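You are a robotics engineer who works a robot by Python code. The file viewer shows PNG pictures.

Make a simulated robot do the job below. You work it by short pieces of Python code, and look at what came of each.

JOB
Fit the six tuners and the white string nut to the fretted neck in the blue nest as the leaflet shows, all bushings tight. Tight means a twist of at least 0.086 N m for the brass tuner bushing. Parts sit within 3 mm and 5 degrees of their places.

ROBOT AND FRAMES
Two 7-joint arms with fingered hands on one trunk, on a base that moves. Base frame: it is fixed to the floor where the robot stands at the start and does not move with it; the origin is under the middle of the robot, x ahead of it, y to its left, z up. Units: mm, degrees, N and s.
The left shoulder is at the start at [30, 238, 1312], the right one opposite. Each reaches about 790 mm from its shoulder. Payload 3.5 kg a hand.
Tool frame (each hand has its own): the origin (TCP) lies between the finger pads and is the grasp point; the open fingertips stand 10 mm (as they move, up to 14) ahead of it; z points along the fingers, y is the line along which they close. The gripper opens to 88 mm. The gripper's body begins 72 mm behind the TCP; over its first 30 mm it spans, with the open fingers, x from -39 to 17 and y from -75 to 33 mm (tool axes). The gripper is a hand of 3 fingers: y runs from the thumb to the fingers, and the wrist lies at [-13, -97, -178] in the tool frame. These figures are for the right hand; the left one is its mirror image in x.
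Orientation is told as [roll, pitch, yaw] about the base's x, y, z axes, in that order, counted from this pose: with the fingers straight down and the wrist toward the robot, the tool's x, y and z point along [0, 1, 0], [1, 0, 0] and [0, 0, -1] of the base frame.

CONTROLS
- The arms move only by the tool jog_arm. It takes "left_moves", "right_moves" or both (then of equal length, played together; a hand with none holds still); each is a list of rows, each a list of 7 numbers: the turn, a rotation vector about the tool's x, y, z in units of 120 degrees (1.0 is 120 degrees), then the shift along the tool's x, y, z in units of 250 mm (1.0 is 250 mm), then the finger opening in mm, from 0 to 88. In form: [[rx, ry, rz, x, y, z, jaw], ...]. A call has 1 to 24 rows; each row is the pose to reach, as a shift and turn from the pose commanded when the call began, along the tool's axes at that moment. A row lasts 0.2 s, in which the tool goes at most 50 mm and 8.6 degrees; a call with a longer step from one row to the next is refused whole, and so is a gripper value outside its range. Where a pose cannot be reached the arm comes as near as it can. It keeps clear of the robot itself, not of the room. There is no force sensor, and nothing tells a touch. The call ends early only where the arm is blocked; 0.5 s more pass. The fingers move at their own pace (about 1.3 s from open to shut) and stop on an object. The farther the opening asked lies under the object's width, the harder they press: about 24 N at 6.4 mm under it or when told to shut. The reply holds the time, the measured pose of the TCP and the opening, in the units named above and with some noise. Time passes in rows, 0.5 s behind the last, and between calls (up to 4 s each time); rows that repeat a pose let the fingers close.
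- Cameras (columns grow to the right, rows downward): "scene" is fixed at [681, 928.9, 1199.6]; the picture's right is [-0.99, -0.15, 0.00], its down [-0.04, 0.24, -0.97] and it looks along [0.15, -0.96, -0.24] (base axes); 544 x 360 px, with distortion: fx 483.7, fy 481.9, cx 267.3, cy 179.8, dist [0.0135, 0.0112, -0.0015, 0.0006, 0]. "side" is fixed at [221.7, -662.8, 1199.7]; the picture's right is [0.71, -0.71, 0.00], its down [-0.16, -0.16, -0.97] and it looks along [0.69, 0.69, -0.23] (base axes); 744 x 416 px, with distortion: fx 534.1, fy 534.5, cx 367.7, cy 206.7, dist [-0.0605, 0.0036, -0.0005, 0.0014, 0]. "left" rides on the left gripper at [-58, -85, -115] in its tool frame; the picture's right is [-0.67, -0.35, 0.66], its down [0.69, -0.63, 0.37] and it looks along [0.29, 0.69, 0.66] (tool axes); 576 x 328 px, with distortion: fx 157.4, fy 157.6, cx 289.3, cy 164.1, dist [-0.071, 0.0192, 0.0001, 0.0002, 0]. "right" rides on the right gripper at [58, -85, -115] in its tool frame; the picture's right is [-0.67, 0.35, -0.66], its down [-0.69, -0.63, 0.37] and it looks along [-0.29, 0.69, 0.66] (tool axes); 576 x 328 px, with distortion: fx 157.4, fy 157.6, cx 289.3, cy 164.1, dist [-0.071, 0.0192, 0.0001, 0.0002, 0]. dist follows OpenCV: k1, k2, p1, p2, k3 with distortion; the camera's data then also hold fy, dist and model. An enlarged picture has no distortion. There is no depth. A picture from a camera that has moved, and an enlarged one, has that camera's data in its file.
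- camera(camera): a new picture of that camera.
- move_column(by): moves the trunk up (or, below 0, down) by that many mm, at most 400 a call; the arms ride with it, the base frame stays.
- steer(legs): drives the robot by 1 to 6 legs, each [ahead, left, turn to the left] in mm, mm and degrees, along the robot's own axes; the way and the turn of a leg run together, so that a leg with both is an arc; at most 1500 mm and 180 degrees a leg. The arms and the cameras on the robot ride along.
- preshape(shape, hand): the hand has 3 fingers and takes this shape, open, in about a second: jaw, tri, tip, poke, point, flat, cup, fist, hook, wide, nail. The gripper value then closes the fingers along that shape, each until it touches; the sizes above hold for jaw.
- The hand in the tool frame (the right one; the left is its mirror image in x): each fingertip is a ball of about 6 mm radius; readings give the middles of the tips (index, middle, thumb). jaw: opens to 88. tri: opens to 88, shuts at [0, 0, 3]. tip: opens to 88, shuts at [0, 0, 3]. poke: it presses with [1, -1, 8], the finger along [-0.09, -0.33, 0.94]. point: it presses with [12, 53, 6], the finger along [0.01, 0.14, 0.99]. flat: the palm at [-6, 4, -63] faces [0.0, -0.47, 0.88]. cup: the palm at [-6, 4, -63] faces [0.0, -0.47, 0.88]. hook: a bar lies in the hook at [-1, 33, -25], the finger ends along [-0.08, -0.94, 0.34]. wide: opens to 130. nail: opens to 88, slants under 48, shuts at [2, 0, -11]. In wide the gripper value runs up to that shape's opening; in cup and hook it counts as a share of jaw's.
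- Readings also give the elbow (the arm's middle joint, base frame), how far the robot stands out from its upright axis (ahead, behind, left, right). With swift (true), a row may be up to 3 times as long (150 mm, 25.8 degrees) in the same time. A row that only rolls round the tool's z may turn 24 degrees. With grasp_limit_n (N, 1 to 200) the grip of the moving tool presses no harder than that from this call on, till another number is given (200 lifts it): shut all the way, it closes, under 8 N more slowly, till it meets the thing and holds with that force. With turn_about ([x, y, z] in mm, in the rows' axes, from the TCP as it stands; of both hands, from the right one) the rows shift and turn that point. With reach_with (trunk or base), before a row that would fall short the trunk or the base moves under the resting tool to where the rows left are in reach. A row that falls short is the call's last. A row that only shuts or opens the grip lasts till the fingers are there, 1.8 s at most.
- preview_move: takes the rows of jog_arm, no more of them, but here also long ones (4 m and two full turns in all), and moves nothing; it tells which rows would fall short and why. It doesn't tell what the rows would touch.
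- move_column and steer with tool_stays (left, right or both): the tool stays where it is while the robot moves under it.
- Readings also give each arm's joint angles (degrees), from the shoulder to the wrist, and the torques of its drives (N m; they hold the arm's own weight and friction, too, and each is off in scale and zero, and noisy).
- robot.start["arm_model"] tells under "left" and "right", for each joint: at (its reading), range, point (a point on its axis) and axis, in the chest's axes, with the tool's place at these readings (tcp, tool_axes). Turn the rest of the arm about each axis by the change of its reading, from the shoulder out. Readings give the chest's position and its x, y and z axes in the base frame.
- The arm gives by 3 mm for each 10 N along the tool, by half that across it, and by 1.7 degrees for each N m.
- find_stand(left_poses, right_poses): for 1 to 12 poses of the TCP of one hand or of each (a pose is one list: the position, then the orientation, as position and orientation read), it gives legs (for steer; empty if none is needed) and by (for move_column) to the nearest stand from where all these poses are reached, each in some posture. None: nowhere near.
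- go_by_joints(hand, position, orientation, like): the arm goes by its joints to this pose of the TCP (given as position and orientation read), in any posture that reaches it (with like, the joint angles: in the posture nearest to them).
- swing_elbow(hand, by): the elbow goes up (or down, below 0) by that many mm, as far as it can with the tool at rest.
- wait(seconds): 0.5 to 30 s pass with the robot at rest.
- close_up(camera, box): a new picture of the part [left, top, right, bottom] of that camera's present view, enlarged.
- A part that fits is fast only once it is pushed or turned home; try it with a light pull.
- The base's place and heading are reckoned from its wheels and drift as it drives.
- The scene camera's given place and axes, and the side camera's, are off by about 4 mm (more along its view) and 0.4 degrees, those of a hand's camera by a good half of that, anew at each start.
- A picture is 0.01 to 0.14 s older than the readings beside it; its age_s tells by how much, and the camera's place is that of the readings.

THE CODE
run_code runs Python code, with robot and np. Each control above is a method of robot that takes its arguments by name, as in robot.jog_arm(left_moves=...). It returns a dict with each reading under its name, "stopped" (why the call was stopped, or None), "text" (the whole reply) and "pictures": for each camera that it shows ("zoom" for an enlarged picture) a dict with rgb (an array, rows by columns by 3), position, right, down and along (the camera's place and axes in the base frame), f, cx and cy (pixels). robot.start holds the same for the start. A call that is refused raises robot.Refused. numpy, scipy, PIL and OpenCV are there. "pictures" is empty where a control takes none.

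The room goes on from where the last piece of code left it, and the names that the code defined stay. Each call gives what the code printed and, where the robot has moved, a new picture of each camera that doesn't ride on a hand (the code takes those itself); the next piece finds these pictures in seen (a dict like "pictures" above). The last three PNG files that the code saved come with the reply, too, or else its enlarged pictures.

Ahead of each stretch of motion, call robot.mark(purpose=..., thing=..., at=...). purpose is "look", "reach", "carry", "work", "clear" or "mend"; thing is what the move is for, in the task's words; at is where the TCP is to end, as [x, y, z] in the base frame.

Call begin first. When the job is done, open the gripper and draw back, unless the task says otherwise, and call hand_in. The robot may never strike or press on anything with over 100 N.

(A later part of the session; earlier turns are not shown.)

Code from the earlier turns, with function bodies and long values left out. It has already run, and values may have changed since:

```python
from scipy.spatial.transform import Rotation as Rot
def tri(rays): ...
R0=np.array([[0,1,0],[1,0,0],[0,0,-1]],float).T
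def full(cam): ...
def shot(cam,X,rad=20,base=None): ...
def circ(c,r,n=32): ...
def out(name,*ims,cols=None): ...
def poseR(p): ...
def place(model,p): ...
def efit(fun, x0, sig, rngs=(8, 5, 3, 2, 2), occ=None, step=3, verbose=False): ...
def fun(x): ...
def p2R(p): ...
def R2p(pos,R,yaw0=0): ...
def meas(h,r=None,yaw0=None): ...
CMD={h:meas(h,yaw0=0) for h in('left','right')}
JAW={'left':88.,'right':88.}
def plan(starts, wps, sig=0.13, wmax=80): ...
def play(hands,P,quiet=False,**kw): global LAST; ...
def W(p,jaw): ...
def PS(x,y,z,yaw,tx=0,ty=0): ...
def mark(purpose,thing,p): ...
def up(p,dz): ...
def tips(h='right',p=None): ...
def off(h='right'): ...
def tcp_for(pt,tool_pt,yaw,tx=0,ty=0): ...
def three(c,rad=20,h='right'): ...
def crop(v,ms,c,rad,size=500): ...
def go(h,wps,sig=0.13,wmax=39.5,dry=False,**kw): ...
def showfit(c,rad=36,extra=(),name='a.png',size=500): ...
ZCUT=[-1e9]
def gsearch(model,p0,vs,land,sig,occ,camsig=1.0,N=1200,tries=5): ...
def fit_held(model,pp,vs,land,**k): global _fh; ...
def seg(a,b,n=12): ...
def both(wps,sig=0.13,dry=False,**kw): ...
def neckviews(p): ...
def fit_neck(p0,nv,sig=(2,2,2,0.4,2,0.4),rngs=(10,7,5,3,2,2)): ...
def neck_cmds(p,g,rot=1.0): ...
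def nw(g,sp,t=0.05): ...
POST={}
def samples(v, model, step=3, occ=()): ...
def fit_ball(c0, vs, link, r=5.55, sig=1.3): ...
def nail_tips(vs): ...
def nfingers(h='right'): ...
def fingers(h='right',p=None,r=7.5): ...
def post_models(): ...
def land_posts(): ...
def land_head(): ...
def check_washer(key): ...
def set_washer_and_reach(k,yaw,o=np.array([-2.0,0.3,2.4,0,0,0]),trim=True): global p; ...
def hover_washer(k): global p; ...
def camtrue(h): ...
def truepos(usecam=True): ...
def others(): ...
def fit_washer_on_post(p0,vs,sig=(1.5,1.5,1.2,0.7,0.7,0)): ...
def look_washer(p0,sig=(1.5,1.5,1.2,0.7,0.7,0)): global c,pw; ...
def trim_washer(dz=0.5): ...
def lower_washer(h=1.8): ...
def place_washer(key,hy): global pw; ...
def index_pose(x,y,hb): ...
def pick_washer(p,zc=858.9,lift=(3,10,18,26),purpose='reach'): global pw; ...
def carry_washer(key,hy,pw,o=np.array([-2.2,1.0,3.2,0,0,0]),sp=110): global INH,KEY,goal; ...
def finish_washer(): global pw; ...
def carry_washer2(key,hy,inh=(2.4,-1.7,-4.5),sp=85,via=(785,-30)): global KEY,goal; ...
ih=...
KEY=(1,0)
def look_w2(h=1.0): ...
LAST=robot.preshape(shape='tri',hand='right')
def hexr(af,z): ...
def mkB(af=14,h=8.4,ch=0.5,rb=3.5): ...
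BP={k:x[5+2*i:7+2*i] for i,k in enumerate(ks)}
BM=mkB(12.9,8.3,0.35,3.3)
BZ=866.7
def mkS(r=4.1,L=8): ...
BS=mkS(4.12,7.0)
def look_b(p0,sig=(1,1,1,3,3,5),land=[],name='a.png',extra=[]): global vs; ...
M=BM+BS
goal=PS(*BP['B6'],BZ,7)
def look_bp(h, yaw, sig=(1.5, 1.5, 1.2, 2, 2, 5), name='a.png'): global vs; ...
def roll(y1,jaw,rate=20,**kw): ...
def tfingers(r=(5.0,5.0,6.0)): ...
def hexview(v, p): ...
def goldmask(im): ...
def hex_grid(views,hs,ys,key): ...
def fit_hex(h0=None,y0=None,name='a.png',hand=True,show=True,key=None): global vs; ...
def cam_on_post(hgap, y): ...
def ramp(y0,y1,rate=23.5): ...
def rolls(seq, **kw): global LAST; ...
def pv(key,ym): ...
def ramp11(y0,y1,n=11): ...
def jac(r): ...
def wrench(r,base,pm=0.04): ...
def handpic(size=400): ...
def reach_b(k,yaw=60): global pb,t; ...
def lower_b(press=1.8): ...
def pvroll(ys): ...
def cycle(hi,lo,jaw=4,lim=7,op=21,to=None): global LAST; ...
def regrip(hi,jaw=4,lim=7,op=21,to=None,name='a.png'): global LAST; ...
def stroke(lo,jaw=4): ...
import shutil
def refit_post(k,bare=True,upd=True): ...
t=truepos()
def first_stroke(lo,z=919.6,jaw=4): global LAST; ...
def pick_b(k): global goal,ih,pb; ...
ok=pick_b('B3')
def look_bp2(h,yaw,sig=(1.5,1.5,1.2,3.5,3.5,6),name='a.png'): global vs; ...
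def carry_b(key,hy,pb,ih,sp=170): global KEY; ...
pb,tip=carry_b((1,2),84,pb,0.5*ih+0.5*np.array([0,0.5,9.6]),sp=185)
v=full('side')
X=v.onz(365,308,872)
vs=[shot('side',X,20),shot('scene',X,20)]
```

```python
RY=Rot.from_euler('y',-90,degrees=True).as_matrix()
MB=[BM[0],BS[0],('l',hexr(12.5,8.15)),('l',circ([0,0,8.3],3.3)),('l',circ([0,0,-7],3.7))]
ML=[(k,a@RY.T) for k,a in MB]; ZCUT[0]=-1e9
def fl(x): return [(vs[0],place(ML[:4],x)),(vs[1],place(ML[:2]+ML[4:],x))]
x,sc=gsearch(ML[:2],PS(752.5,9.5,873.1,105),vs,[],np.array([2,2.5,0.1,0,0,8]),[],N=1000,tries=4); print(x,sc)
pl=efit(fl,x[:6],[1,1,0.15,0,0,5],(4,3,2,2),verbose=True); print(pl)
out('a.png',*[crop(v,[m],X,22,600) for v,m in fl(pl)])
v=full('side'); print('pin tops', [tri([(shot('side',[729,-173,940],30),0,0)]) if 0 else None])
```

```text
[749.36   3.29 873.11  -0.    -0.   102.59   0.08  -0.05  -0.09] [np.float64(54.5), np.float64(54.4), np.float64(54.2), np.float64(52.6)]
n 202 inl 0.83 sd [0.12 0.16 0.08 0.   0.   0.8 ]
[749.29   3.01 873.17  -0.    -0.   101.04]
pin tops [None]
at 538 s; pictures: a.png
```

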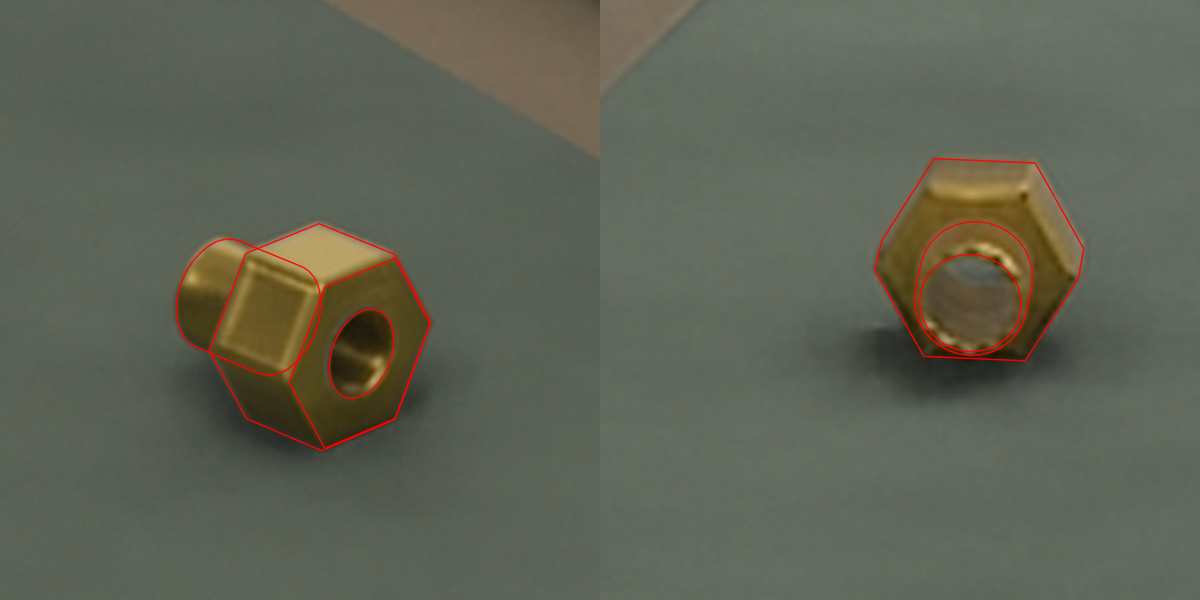

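```python
an=np.radians(pl[5]); av=np.array([np.cos(an),np.sin(an),0]); ax=np.array([av[1],-av[0]]); yw=pl[5]-90; PH1=42
hc=pl[:3]-4.15*av; hc[2]=874.0
gp_=tcp_for(hc,[0.3,0,3],yw,*(PH1*ax)); print(gp_)
o=np.array([-2.0,1.4,2.6,0,0,0])
hov=up(gp_-o,12); mid=up(gp_-o,45)
gq=tcp_for([*POST[(1,2)][:2],941],[0.3,0,3],yw,*((PH1-90)*ax)); lo_=up(gp_-o,22); lo2=lo_.copy(); lo2[3:5]=gq[3:5]
tx=go('right',[(mid,26,120),(hov,26,60),(gp_-o,26,30),(lo_,0,30),(lo2,0,30),(gq-o,0,80),(up(gq-o,-17),0,20)],dry=True); print(tx)
for nm,g_ in (('pick',gp_),('roll',lo2),('place',up(gq,-17))):
    R=p2R(g_); print(nm,'wrist',(g_[:3]+R@[-13,-97,-178]).round(),'camera',(g_[:3]+R@[58,-85,-115]).round(),'body',[(g_[:3]+R@np.array(q)).round() for q in ([-39,-75,-102],[-39,33,-72],[17,33,-72],[17,-75,-72])])
```

```text
[750.51  -3.25 876.03  41.22   8.04  11.04]
every row is in reach
right fingertips at the last pose, as now bent (base frame): [[871.0, -263.0, 918.0], [871.0, -273.0, 929.0], [866.0, -267.0, 925.0]]
pick wrist [ 680. -148. 1000.] camera [ 674.  -53. 1000.] body [array([ 696., -113.,  926.]), array([798., -73., 903.]), array([790., -32., 941.]), array([684., -53., 941.])]
roll wrist [ 634.   98. 1024.] camera [645. 101. 929.] body [array([669.,  30., 993.]), array([780.,  29., 973.]), array([772.,  65., 931.]), array([666.,  45., 931.])]
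place wrist [ 782.    6. 1055.] camera [794.   9. 960.] body [array([ 818.,  -62., 1023.]), array([ 928.,  -63., 1003.]), array([921., -27., 962.]), array([815., -47., 962.])]
at 538 s; pictures: scene, side
```

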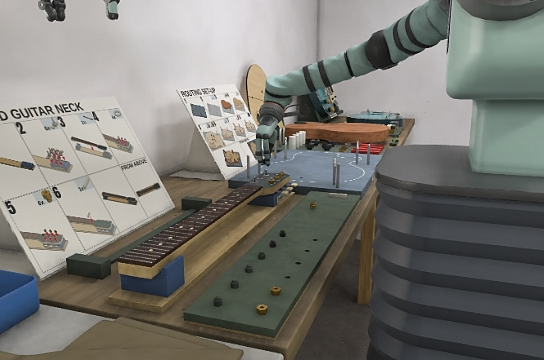

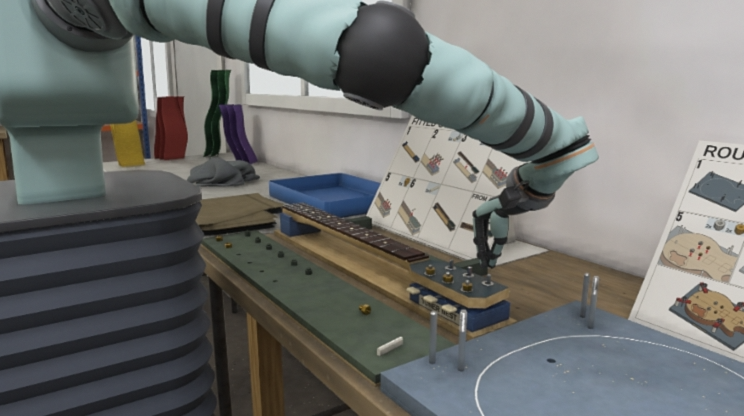

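```python
mark('mend','bushing',gp_)
LAST=robot.preshape(shape='tip',hand='right'); JAW['right']=88; print(LAST['right_fingertips'])
c0=CMD['right'].copy(); m=c0*0.55+mid*0.45; m[2]=c0[2]+8
go('right',[(m,40,120,1.1),(mid,28,120,1.3),(hov,26,45)],sig=0.14); print(LAST['right_fingertips'])
c=hc+[0,0,5]; vs=three(c,30)
pl2=fit_held(ML[:2],pl,vs,[],sig=(0.3,0.3,0.05,0,0,1)); t=truepos(); print(t-CMD['right'][:3]); showfit(c,30,extra=[tips()],size=600)
```

```text
[[1.5, 48.7, 2.9], [-9.2, -3.7, -37.7], [0.2, -44.3, 2.9]]
t 543.2 right cmd [752.51  -4.65 885.43  41.22   8.04  11.04] meas-cmd [-1.27  1.24  3.87  0.17  0.16  0.02] open 24.9 elbow [ 477. -251. 1187.] q [  7.  71. -49. 101. 140. -18. -29.]
[[0.8, 19.4, 2.5], [-7.0, -2.8, -38.4], [-0.5, -18.5, 2.7]]
fit [749.29   3.02 873.17   0.    -0.   100.87] sd [0.12 0.17 0.05 0.   0.   0.66] cam [ 0.54 -2.1  -1.  ] inl 0.86 [79.2 79.2 79.2 79.1 78.8]
true-cmd by reading [-1.24  2.17  4.22] by camera [-3.02  2.61  2.33]
[-2.41  2.27  3.34]
at 543 s; pictures: scene, side, a.png
```

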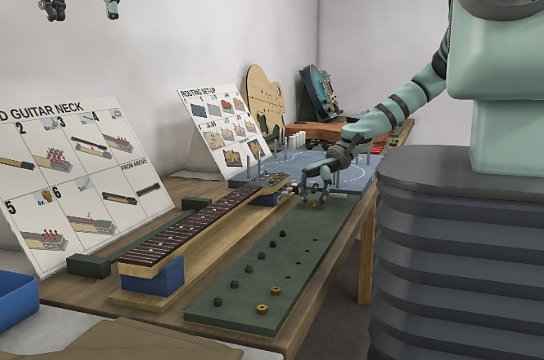

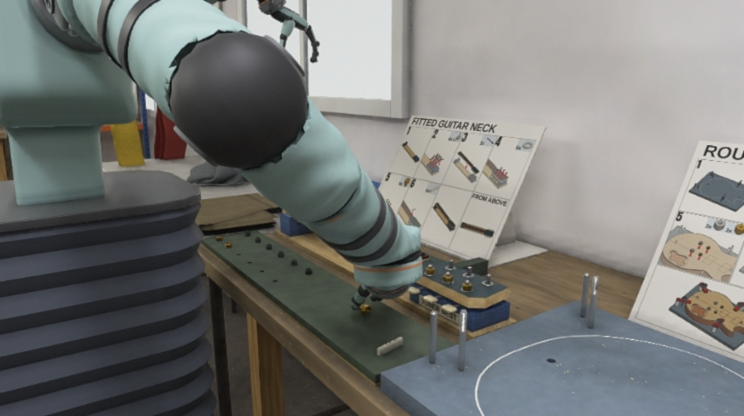

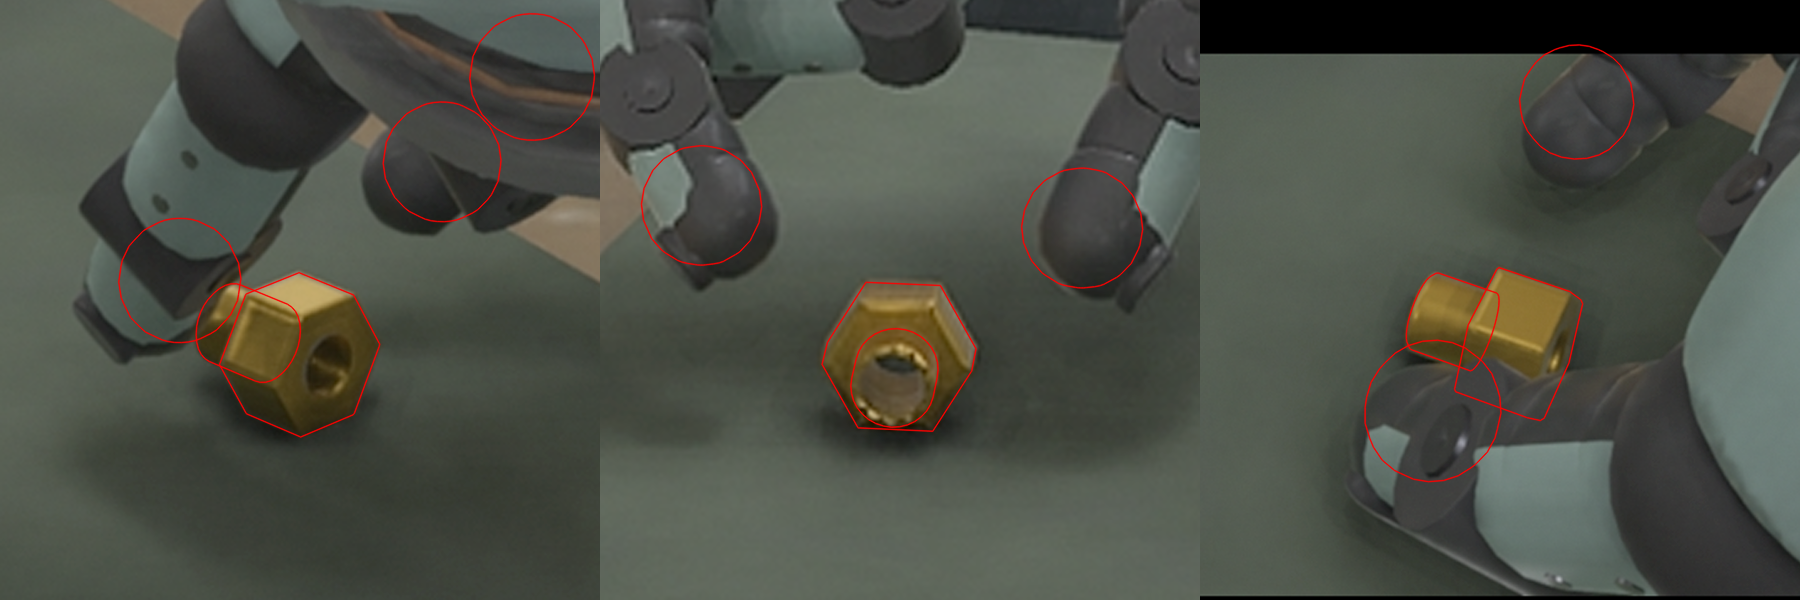

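```python
o=np.array([-2.9,2.55,2.6,0,0,0]); hc[2]=873.3
gp_=tcp_for(hc,[0.15,0.3,2.7],yw,*(PH1*ax)); c1=gp_-o; print(c1-CMD['right'])
P=plan([W(CMD['right'],26)],[([W(up(c1,6),26)],22),([W(c1,26)],18)],0.1,39); P[:,6]=21
r=play(['right'],np.vstack([P,W(c1,21),W(c1,0),W(c1,0)]),grasp_limit_n=5,quiet=True); print(r['right_opening'],r['right_fingertips'],off())
c=hc+[0,0,2]; vs=three(c,24); out('a.png',*[crop(v,[],c,20,600) for v in vs])
```

```text
[  0.55  -0.9  -12.82   0.     0.     0.  ]
11.1 [[0.1, 11.0, 3.3], [-7.5, -4.1, -40.1], [1.1, -11.8, 1.6]] [-2.57  1.28  2.29  0.17  0.16  0.02]
at 545 s; pictures: scene, side, a.png
```

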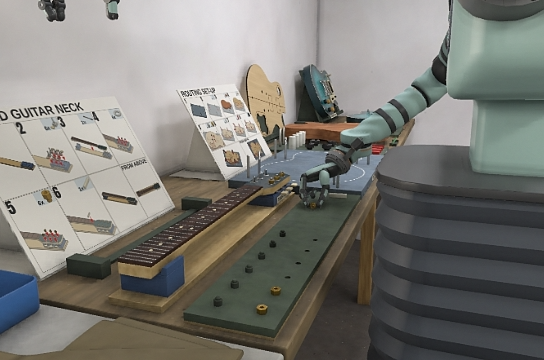

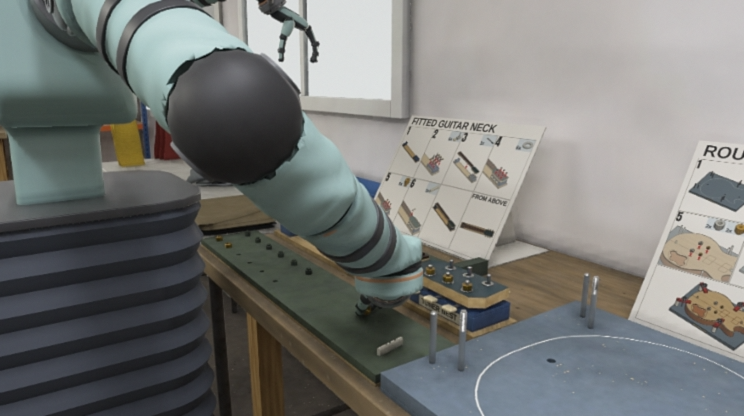

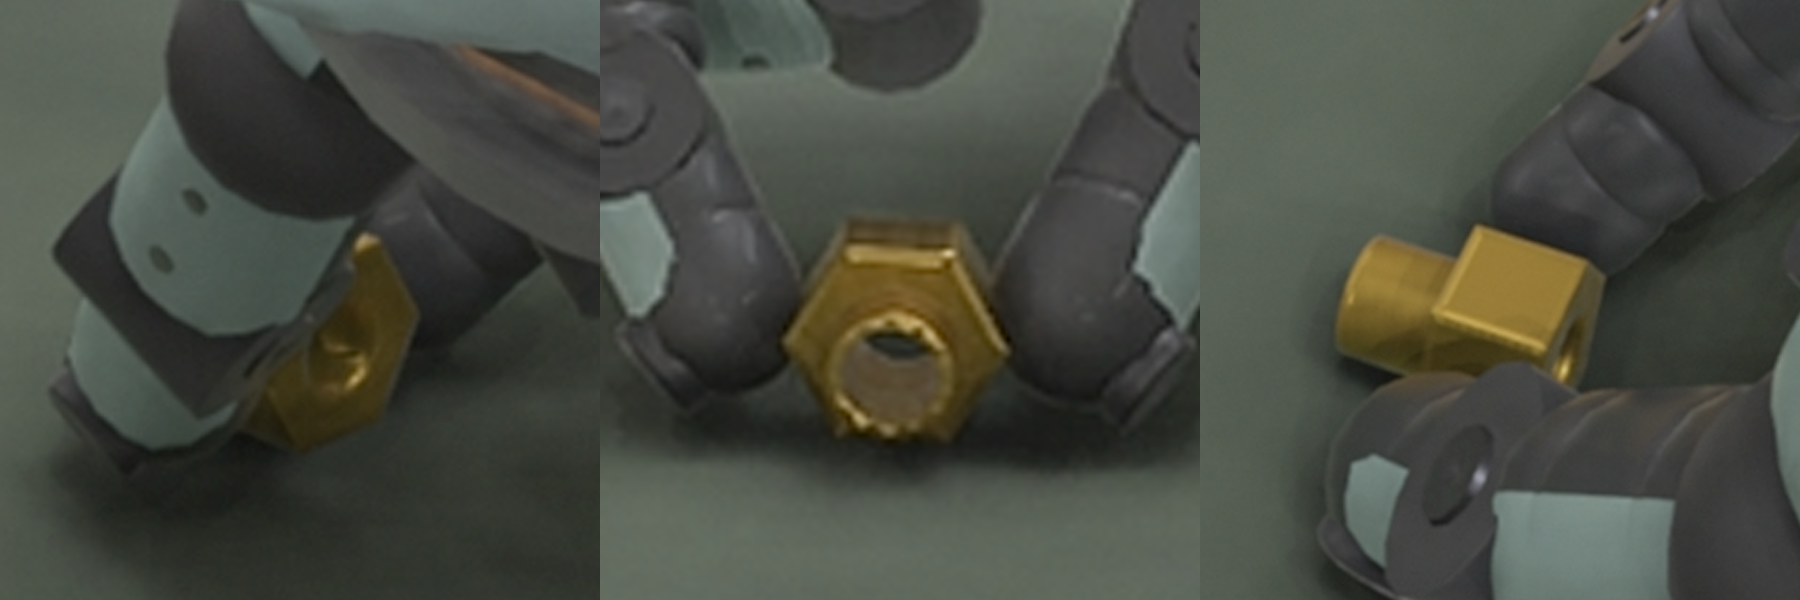

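```python
c1=CMD['right'].copy()
r=go('right',[(up(c1,14),0,20)],sig=0.12,quiet=True); print(r['right_opening'],r['right_fingertips'],off())
c=hc+[0,0,15]; vs=three(c,24)
def lying2up(p):
    # pose of the upright model from the pose of the lying one
    return R2p(p[:3],poseR(p)@RY@R0,0)
pq=fit_held(ML[:2]+ML[4:],up(pl,13.7),vs,[],sig=(1,1,1.2,10,10,4)); print(pq-up(pl,13.7)); showfit(c,20,size=600)
```

```text
0.1 [[1.0, 3.9, 3.0], [-8.4, -3.1, -40.5], [-0.2, -6.6, 2.5]] [-2.74  1.66  2.09  0.07  0.14  0.02]
fit [749.69   2.75 885.8   -1.35  -3.41 100.96] sd [0.69 0.74 0.3  4.75 5.72 3.78] cam [-0.02 -0.01  0.02] inl 0.15 [3.8 3.8 3.8 3.8 3.6]
[ 0.4  -0.26 -1.07 -1.35 -3.41 -0.08]
at 547 s; pictures: scene, side, a.png
```

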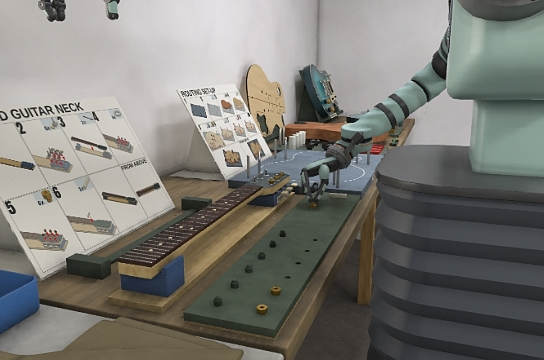

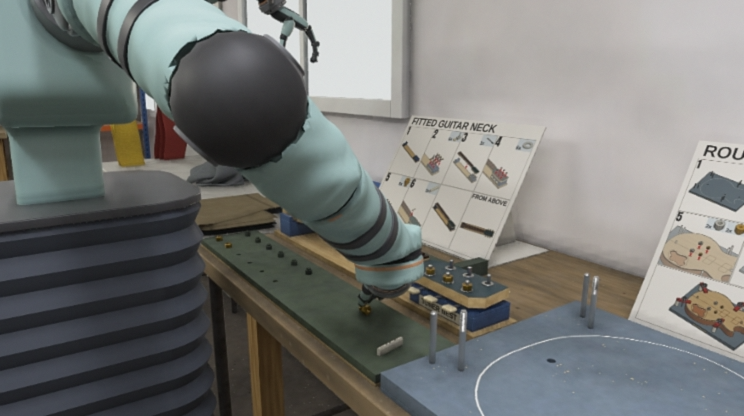

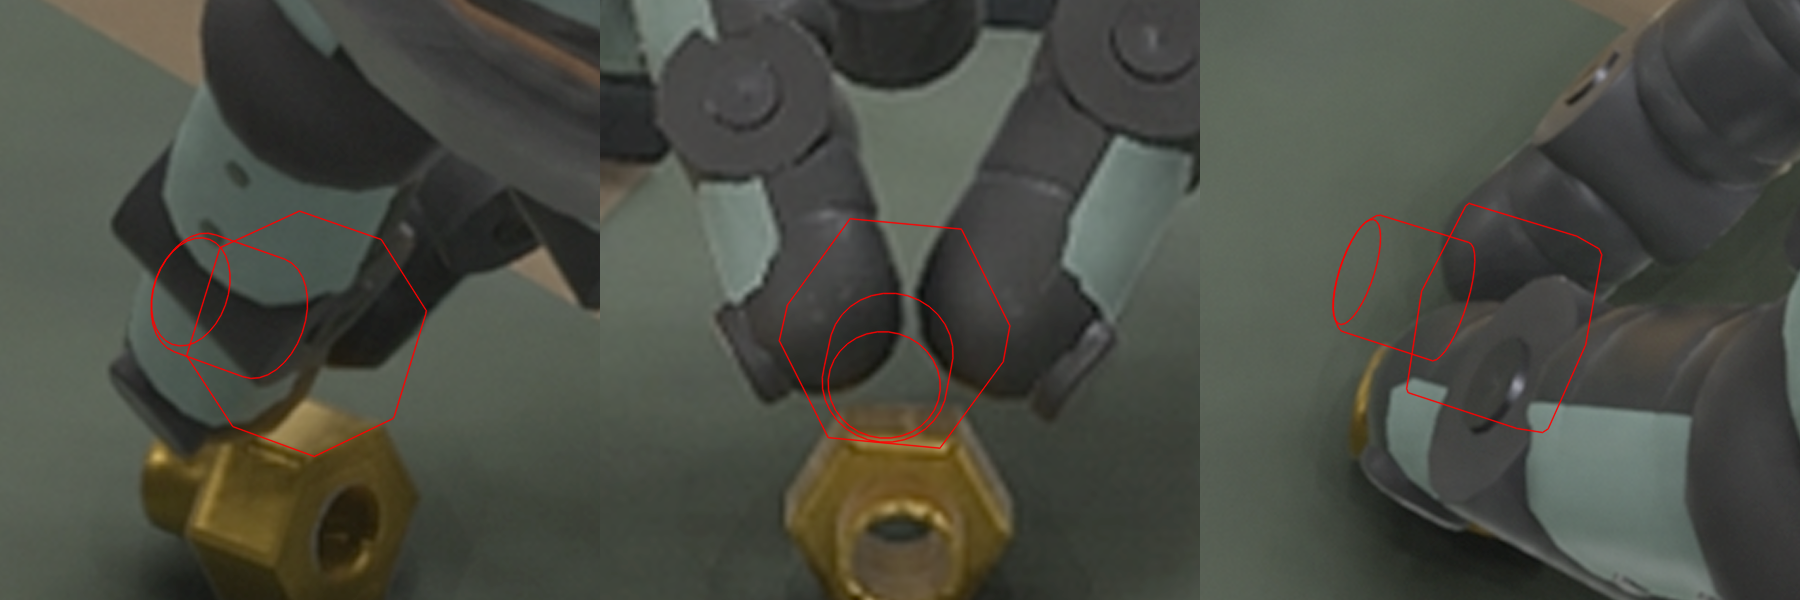

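```python
c0=CMD['right'].copy(); c1=up(c0,6); c1[0]-=7; PH1=30; c1[3:5]=PH1*ax
go('right',[(c1,30,25)],sig=0.1,quiet=True)
LAST=robot.preshape(shape='nail',hand='right'); JAW['right']=88
vs=[shot('scene',pl[:3],20)]; pl=efit(lambda x:[(vs[0],place(ML[:2]+ML[4:],x))],pl,[0.7,0.7,0.02,0,0,2],(4,3,2,2),verbose=True); print(pl)
av=np.array([np.cos(np.radians(pl[5])),np.sin(np.radians(pl[5])),0]); ax=np.array([av[1],-av[0]]); yw=pl[5]-90
NP=np.array([2.4,-2.2,-4.7]); tg=pl[:3]-3.7*av; tg[2]=BZ+3.6
gp_=tcp_for(tg,NP,yw,*(PH1*ax)); o=np.array([-2.7,2.3,2.6,0,0,0])
hv=up(gp_-o,13); go('right',[(up(hv,10),28,20,0.9),(hv,27,25)],sig=0.1); print(LAST['right_fingertips'])
c=tg+[0,0,8]; vs=three(c,30)
pl=fit_held(ML[:2],pl,vs,[],sig=(0.4,0.4,0.05,0,0,1.5)); t=truepos(); print(t-CMD['right'][:3]); showfit(c,28,extra=[tips()],size=600)
```

```text
n 59 inl 0.66 sd [0.22 0.48 0.02 0.   0.   1.42]
[748.98   2.64 873.17  -0.    -0.   101.57]
t 551.7 right cmd [754.52  -2.58 875.43  29.39   6.02  11.57] meas-cmd [-0.5   1.13  1.97  0.31 -0.03 -0.17] open 27.3 elbow [ 541. -253. 1244.] q [ 34.  78. -85. 108. 126.   6. -23.]
[[1.4, 17.7, -10.5], [-7.9, -2.5, -40.6], [1.4, -20.8, -11.0]]
fit [748.99   2.45 873.17   0.    -0.   104.5 ] sd [0.13 0.19 0.05 0.   0.   0.73] cam [-0.38 -2.03 -0.92] inl 0.80 [88.4 88.2 87.5 86.8 84.7]
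true-cmd by reading [-0.48  2.07  2.31] by camera [-2.25  2.22  2.95]
[-1.78  2.03  2.79]
at 552 s; pictures: scene, side, a.png
```

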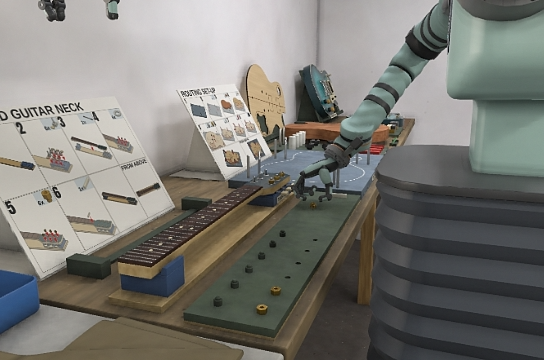

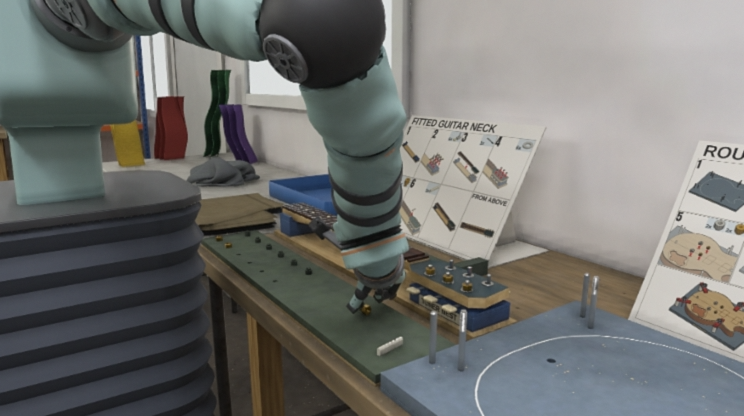

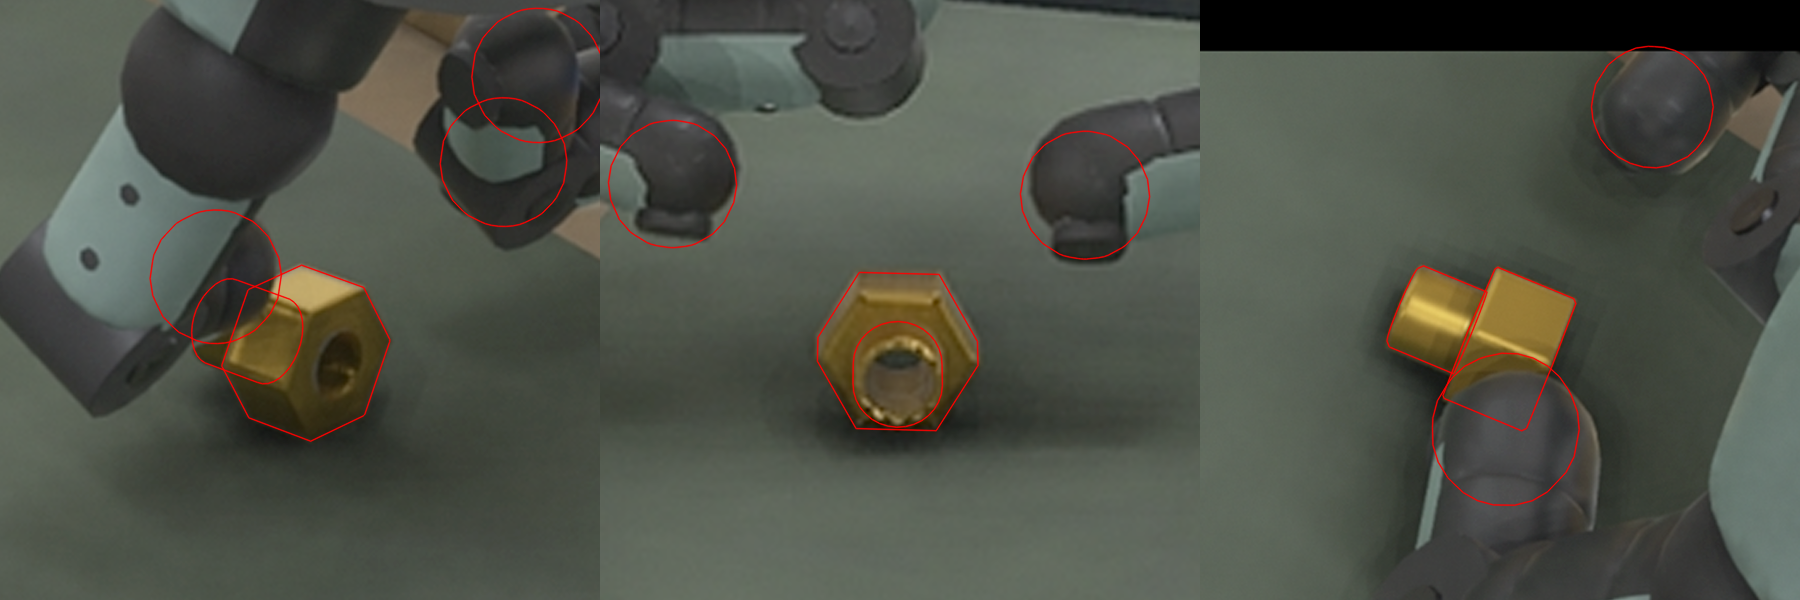

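```python
av=np.array([np.cos(np.radians(pl[5]-0.7)),np.sin(np.radians(pl[5]-0.7)),0]); ax=np.array([av[1],-av[0]]); yw=pl[5]-90.7
o=np.array([-1.6,2.0,2.7,0,0,0]); tg=pl[:3]-3.4*av; tg[2]=BZ+3.2
gp_=tcp_for(tg,NP,yw,*(PH1*ax)); c1=gp_-o; print(c1-CMD['right'])
P=plan([W(CMD['right'],27)],[([W(up(c1,6),27)],22),([W(c1,27)],18)],0.1,39); P[:,6]=22
r=play(['right'],np.vstack([P,W(c1,22),W(c1,0),W(c1,0)]),grasp_limit_n=9,quiet=True); print(r['right_opening'],r['right_fingertips'],off())
c=tg+[0,0,5]; vs=three(c,24); out('a.png',*[crop(v,[],c,20,600) for v in vs])
```

```text
[ -1.05   0.52 -13.5   -0.26   1.14   2.23]
10.3 [[3.3, 8.8, -11.2], [-6.8, -3.4, -43.1], [1.5, -12.9, -12.6]] [-2.83 -0.34  2.57  0.14 -0.16 -0.17]
at 554 s; pictures: scene, side, a.png
```

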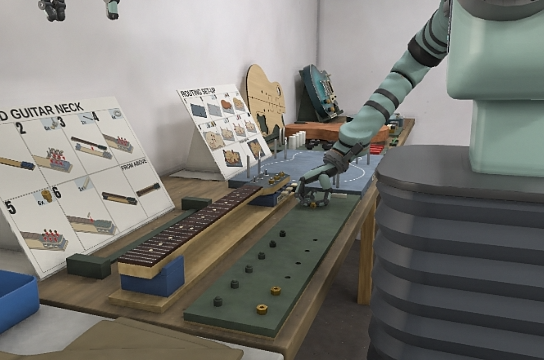

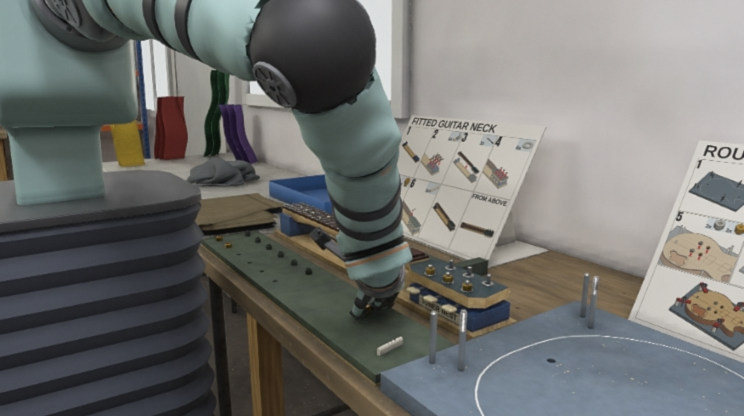

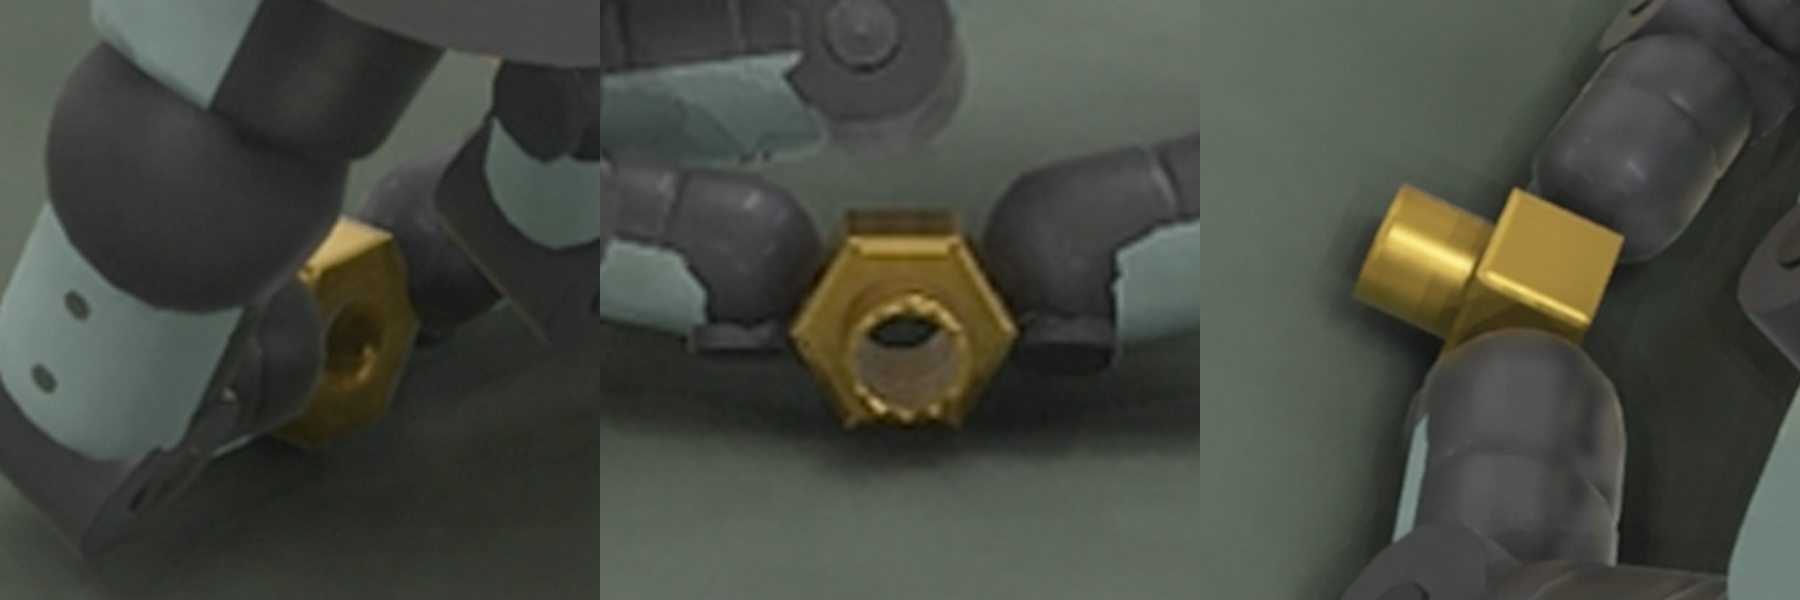

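```python
c1=CMD['right'].copy()
r=go('right',[(up(c1,14),0,20)],sig=0.12,quiet=True); print(r['right_opening'],r['right_fingertips'],off())
c=tg+[0,0,14]; vs=three(c,24); out('a.png',*[crop(v,[],c,20,600) for v in vs])
```

```text
7.8 [[2.8, 9.7, -10.5], [-7.2, -3.4, -47.1], [2.3, -12.1, -11.6]] [-2.08  1.02  2.87  0.14 -0.16 -0.17]
at 556 s; pictures: scene, side, a.png
```

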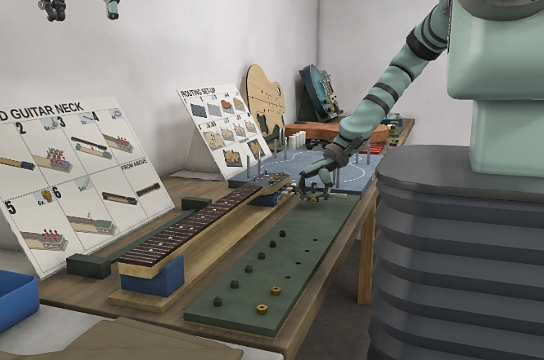

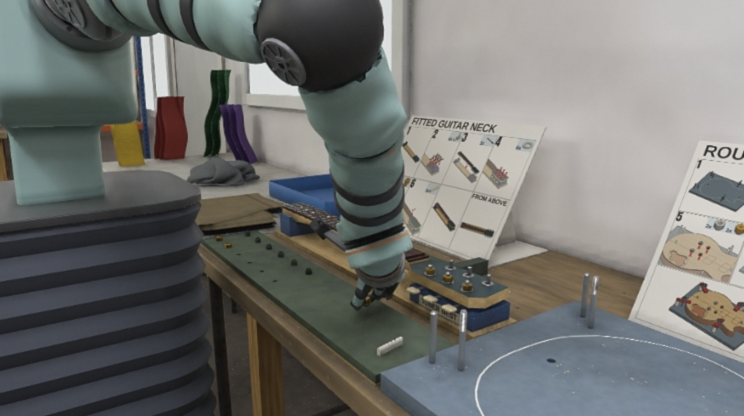

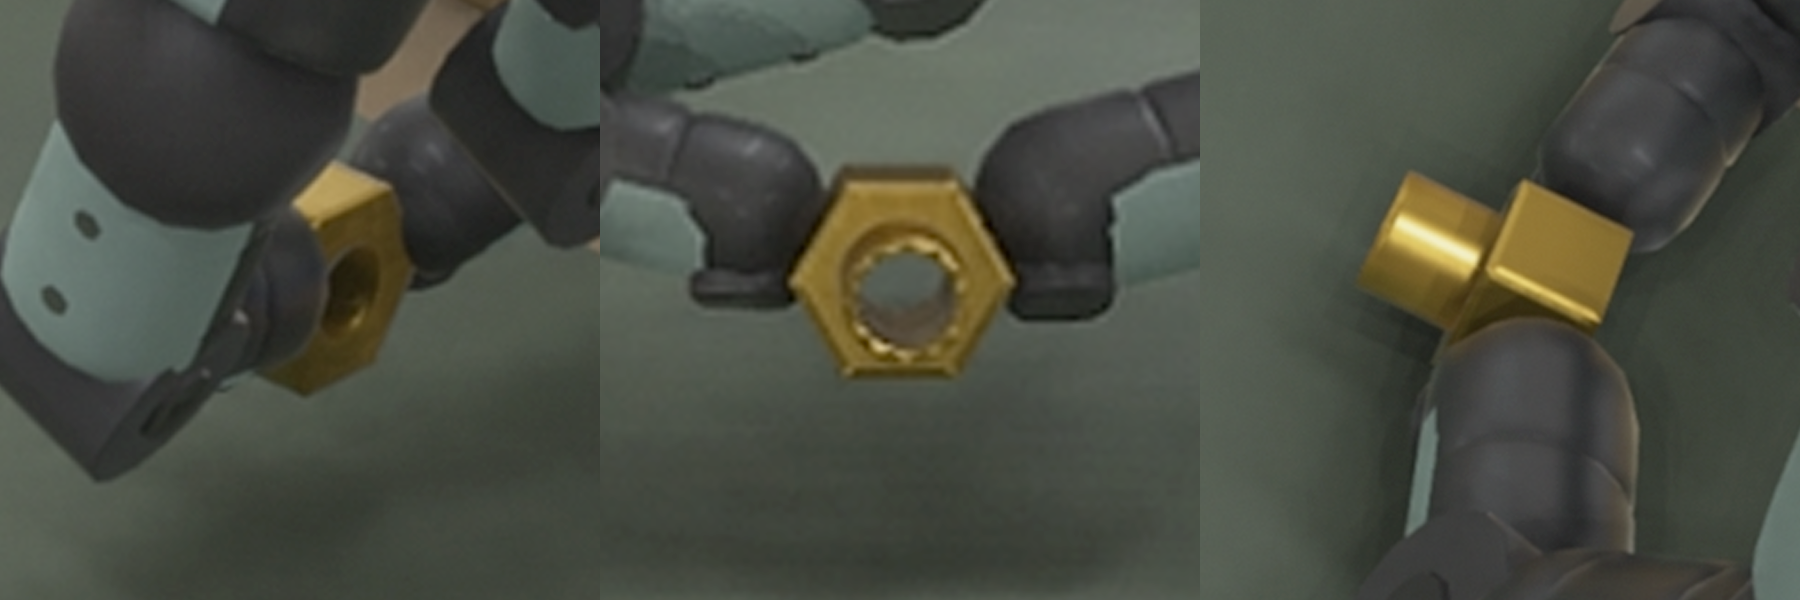

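```python
def fit_any(p0,sig,land=[],model=None,name='a.png',rad=20):
    global vs
    c=p0[:3].copy(); vs=three(c,24); ZCUT[0]=-1e9
    mm=model or ML[:2]
    q=fit_held(mm,p0,vs,land,sig=sig); out(name,*[crop(v,[m],c,rad,600) for v,m in fit_held.f]); return q
p0=up(pl,14.5); p0[3:5]=9*ax
pq=fit_any(p0,(1,1,1.2,5,5,3))
Rb=poseR(pq); Rh=p2R(meas('right')); t=truepos(); print('axis in world',Rb[:,0],'in tool',Rh.T@Rb[:,0],'angle from z',np.degrees(np.arccos((Rh.T@Rb[:,0])[2])),'origin in tool',Rh.T@(pq[:3]-t))
```

```text
fit [748.37   2.7  886.45   2.84   2.94 104.98] sd [0.23 0.3  0.22 1.98 3.37 1.07] cam [ 0.7  -1.68 -0.41] inl 0.79 [63.6 63.6 63.4 63.2 63.2]
true-cmd by reading [-2.06  1.95  3.21] by camera [-1.95  2.66  1.85]
axis in world [-0.26  0.96  0.06] in tool [ 0.89 -0.02  0.45] angle from z 63.41604955807356 origin in tool [ 6.58 -2.36 -5.02]
at 556 s; pictures: a.png
```

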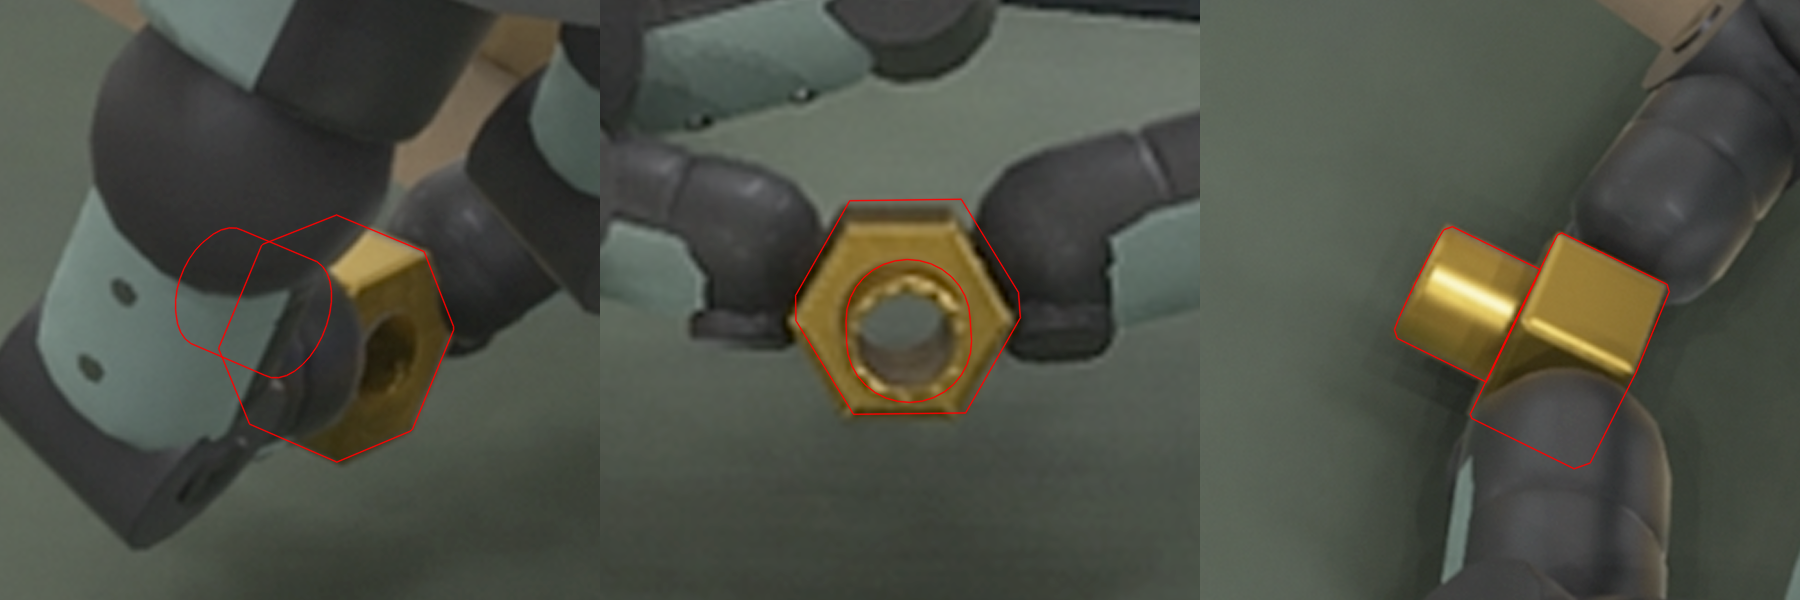

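```python
def lean(psi,ph):
    # hand at yaw psi, rolled so that the direction ph degrees from its z toward its x points down
    return -ph*np.array([np.cos(np.radians(psi)),np.sin(np.radians(psi))])
OBL=np.array([6.5,-2.4,-5.2]); o=np.array([-2.0,1.6,2.6,0,0,0])
g1=tcp_for([765,-20,922],OBL,24,*lean(24,69)); g2=tcp_for([*POST[(1,2)][:2],937],OBL,35,*lean(35,69))
c0=CMD['right'].copy(); mark('mend','bushing',g2)
print(go('right',[(g1-o,0,40,3.5),(up(g2-o,6),0,80),(up(g2-o,-11),0,20)],dry=True))
P=plan([W(c0,0)],[([W(g1-o,0)],40,3.5)],0.2,39)
for q in P[::3]:
    R=p2R(q); print(q[:6].round(),'camera',(q[:3]+R@[58,-85,-115]).round(),'wrist',(q[:3]+R@[-13,-97,-178]).round())
```

```text
every row is in reach
right fingertips at the last pose, as now bent (base frame): [[877.0, -261.0, 931.0], [853.0, -237.0, 954.0], [856.0, -269.0, 932.0]]
[754.  -2. 876.  28.   7.  14.] camera [ 672.  -28. 1005.] wrist [ 682. -121. 1025.]
[756.  -5. 882.  17.   2.  15.] camera [ 664.   -7. 1006.] wrist [ 673.  -94. 1045.]
[759. -10. 890.   1.  -4.  17.] camera [ 654.   19. 1000.] wrist [ 659.  -54. 1062.]
[762. -14. 898. -14.  -9.  19.] camera [646.  39. 985.] wrist [ 646.  -14. 1065.]
[765. -18. 906. -30. -15.  20.] camera [642.  53. 965.] wrist [ 634.   24. 1055.]
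[769. -22. 915. -46. -21.  22.] camera [640.  59. 940.] wrist [ 624.   56. 1034.]
[771. -26. 922. -60. -27.  24.] camera [642.  57. 916.] wrist [ 619.   77. 1007.]
at 556 s; pictures: scene, side
```

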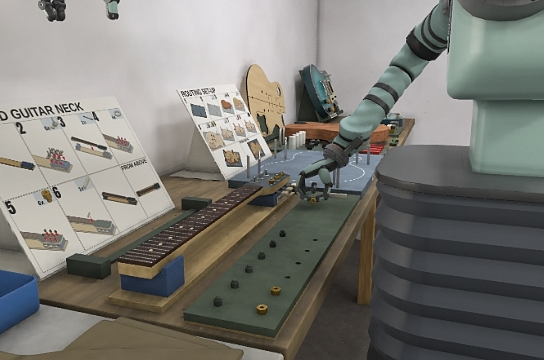

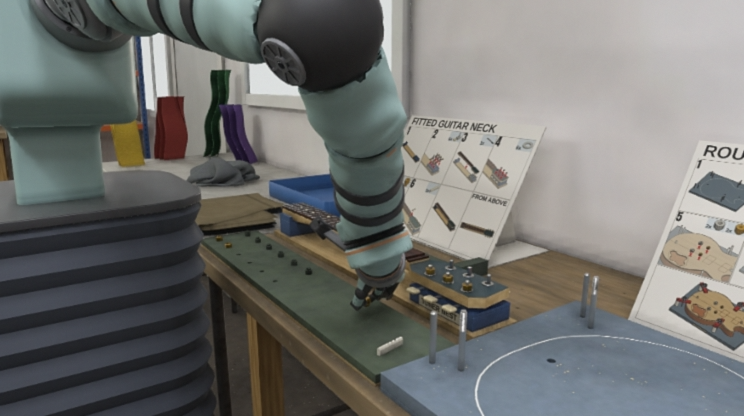

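```python
r=play(['right'],P); print(r['right_fingertips'])
if r['right_opening']>4:
    pb=fit_any(PS(765,-20,922,24),(1.5,1.5,1.5,8,8,6),model=M[:1]+BS+[BM[2]])
    Rb=poseR(pb); Rh=p2R(meas('right')); t=truepos(); print('angle from z',np.degrees(np.arccos((Rh.T@-Rb[:,2])[2])),Rh.T@-Rb[:,2],'origin in tool',Rh.T@(pb[:3]-t))
```

```text
t 560.7 right cmd [772.11 -27.19 923.6  -63.03 -28.06  24.  ] meas-cmd [-1.16  2.04  1.9   0.16  0.39 -0.67] open 5.6 elbow [ 726.  -57. 1232.] q [  73.   32. -138.  116.  125.  152. -155.]
[[3.2, 7.3, -9.7], [-7.2, -3.4, -47.1], [1.6, -11.0, -11.1]]
fit [765.99 -19.83 920.99   4.21  -0.03  24.75] sd [0.23 0.29 0.18 1.07 1.68 4.67] cam [ 1.07  0.29 -0.16] inl 0.70 [64.7 64.6 64.4 64.3 64. ]
true-cmd by reading [-1.06  3.03  2.31] by camera [-1.67  1.59  2.67]
angle from z 72.54757410332202 [0.95 0.02 0.3 ] origin in tool [ 7.43 -2.   -4.36]
at 561 s; pictures: scene, side, a.png
```

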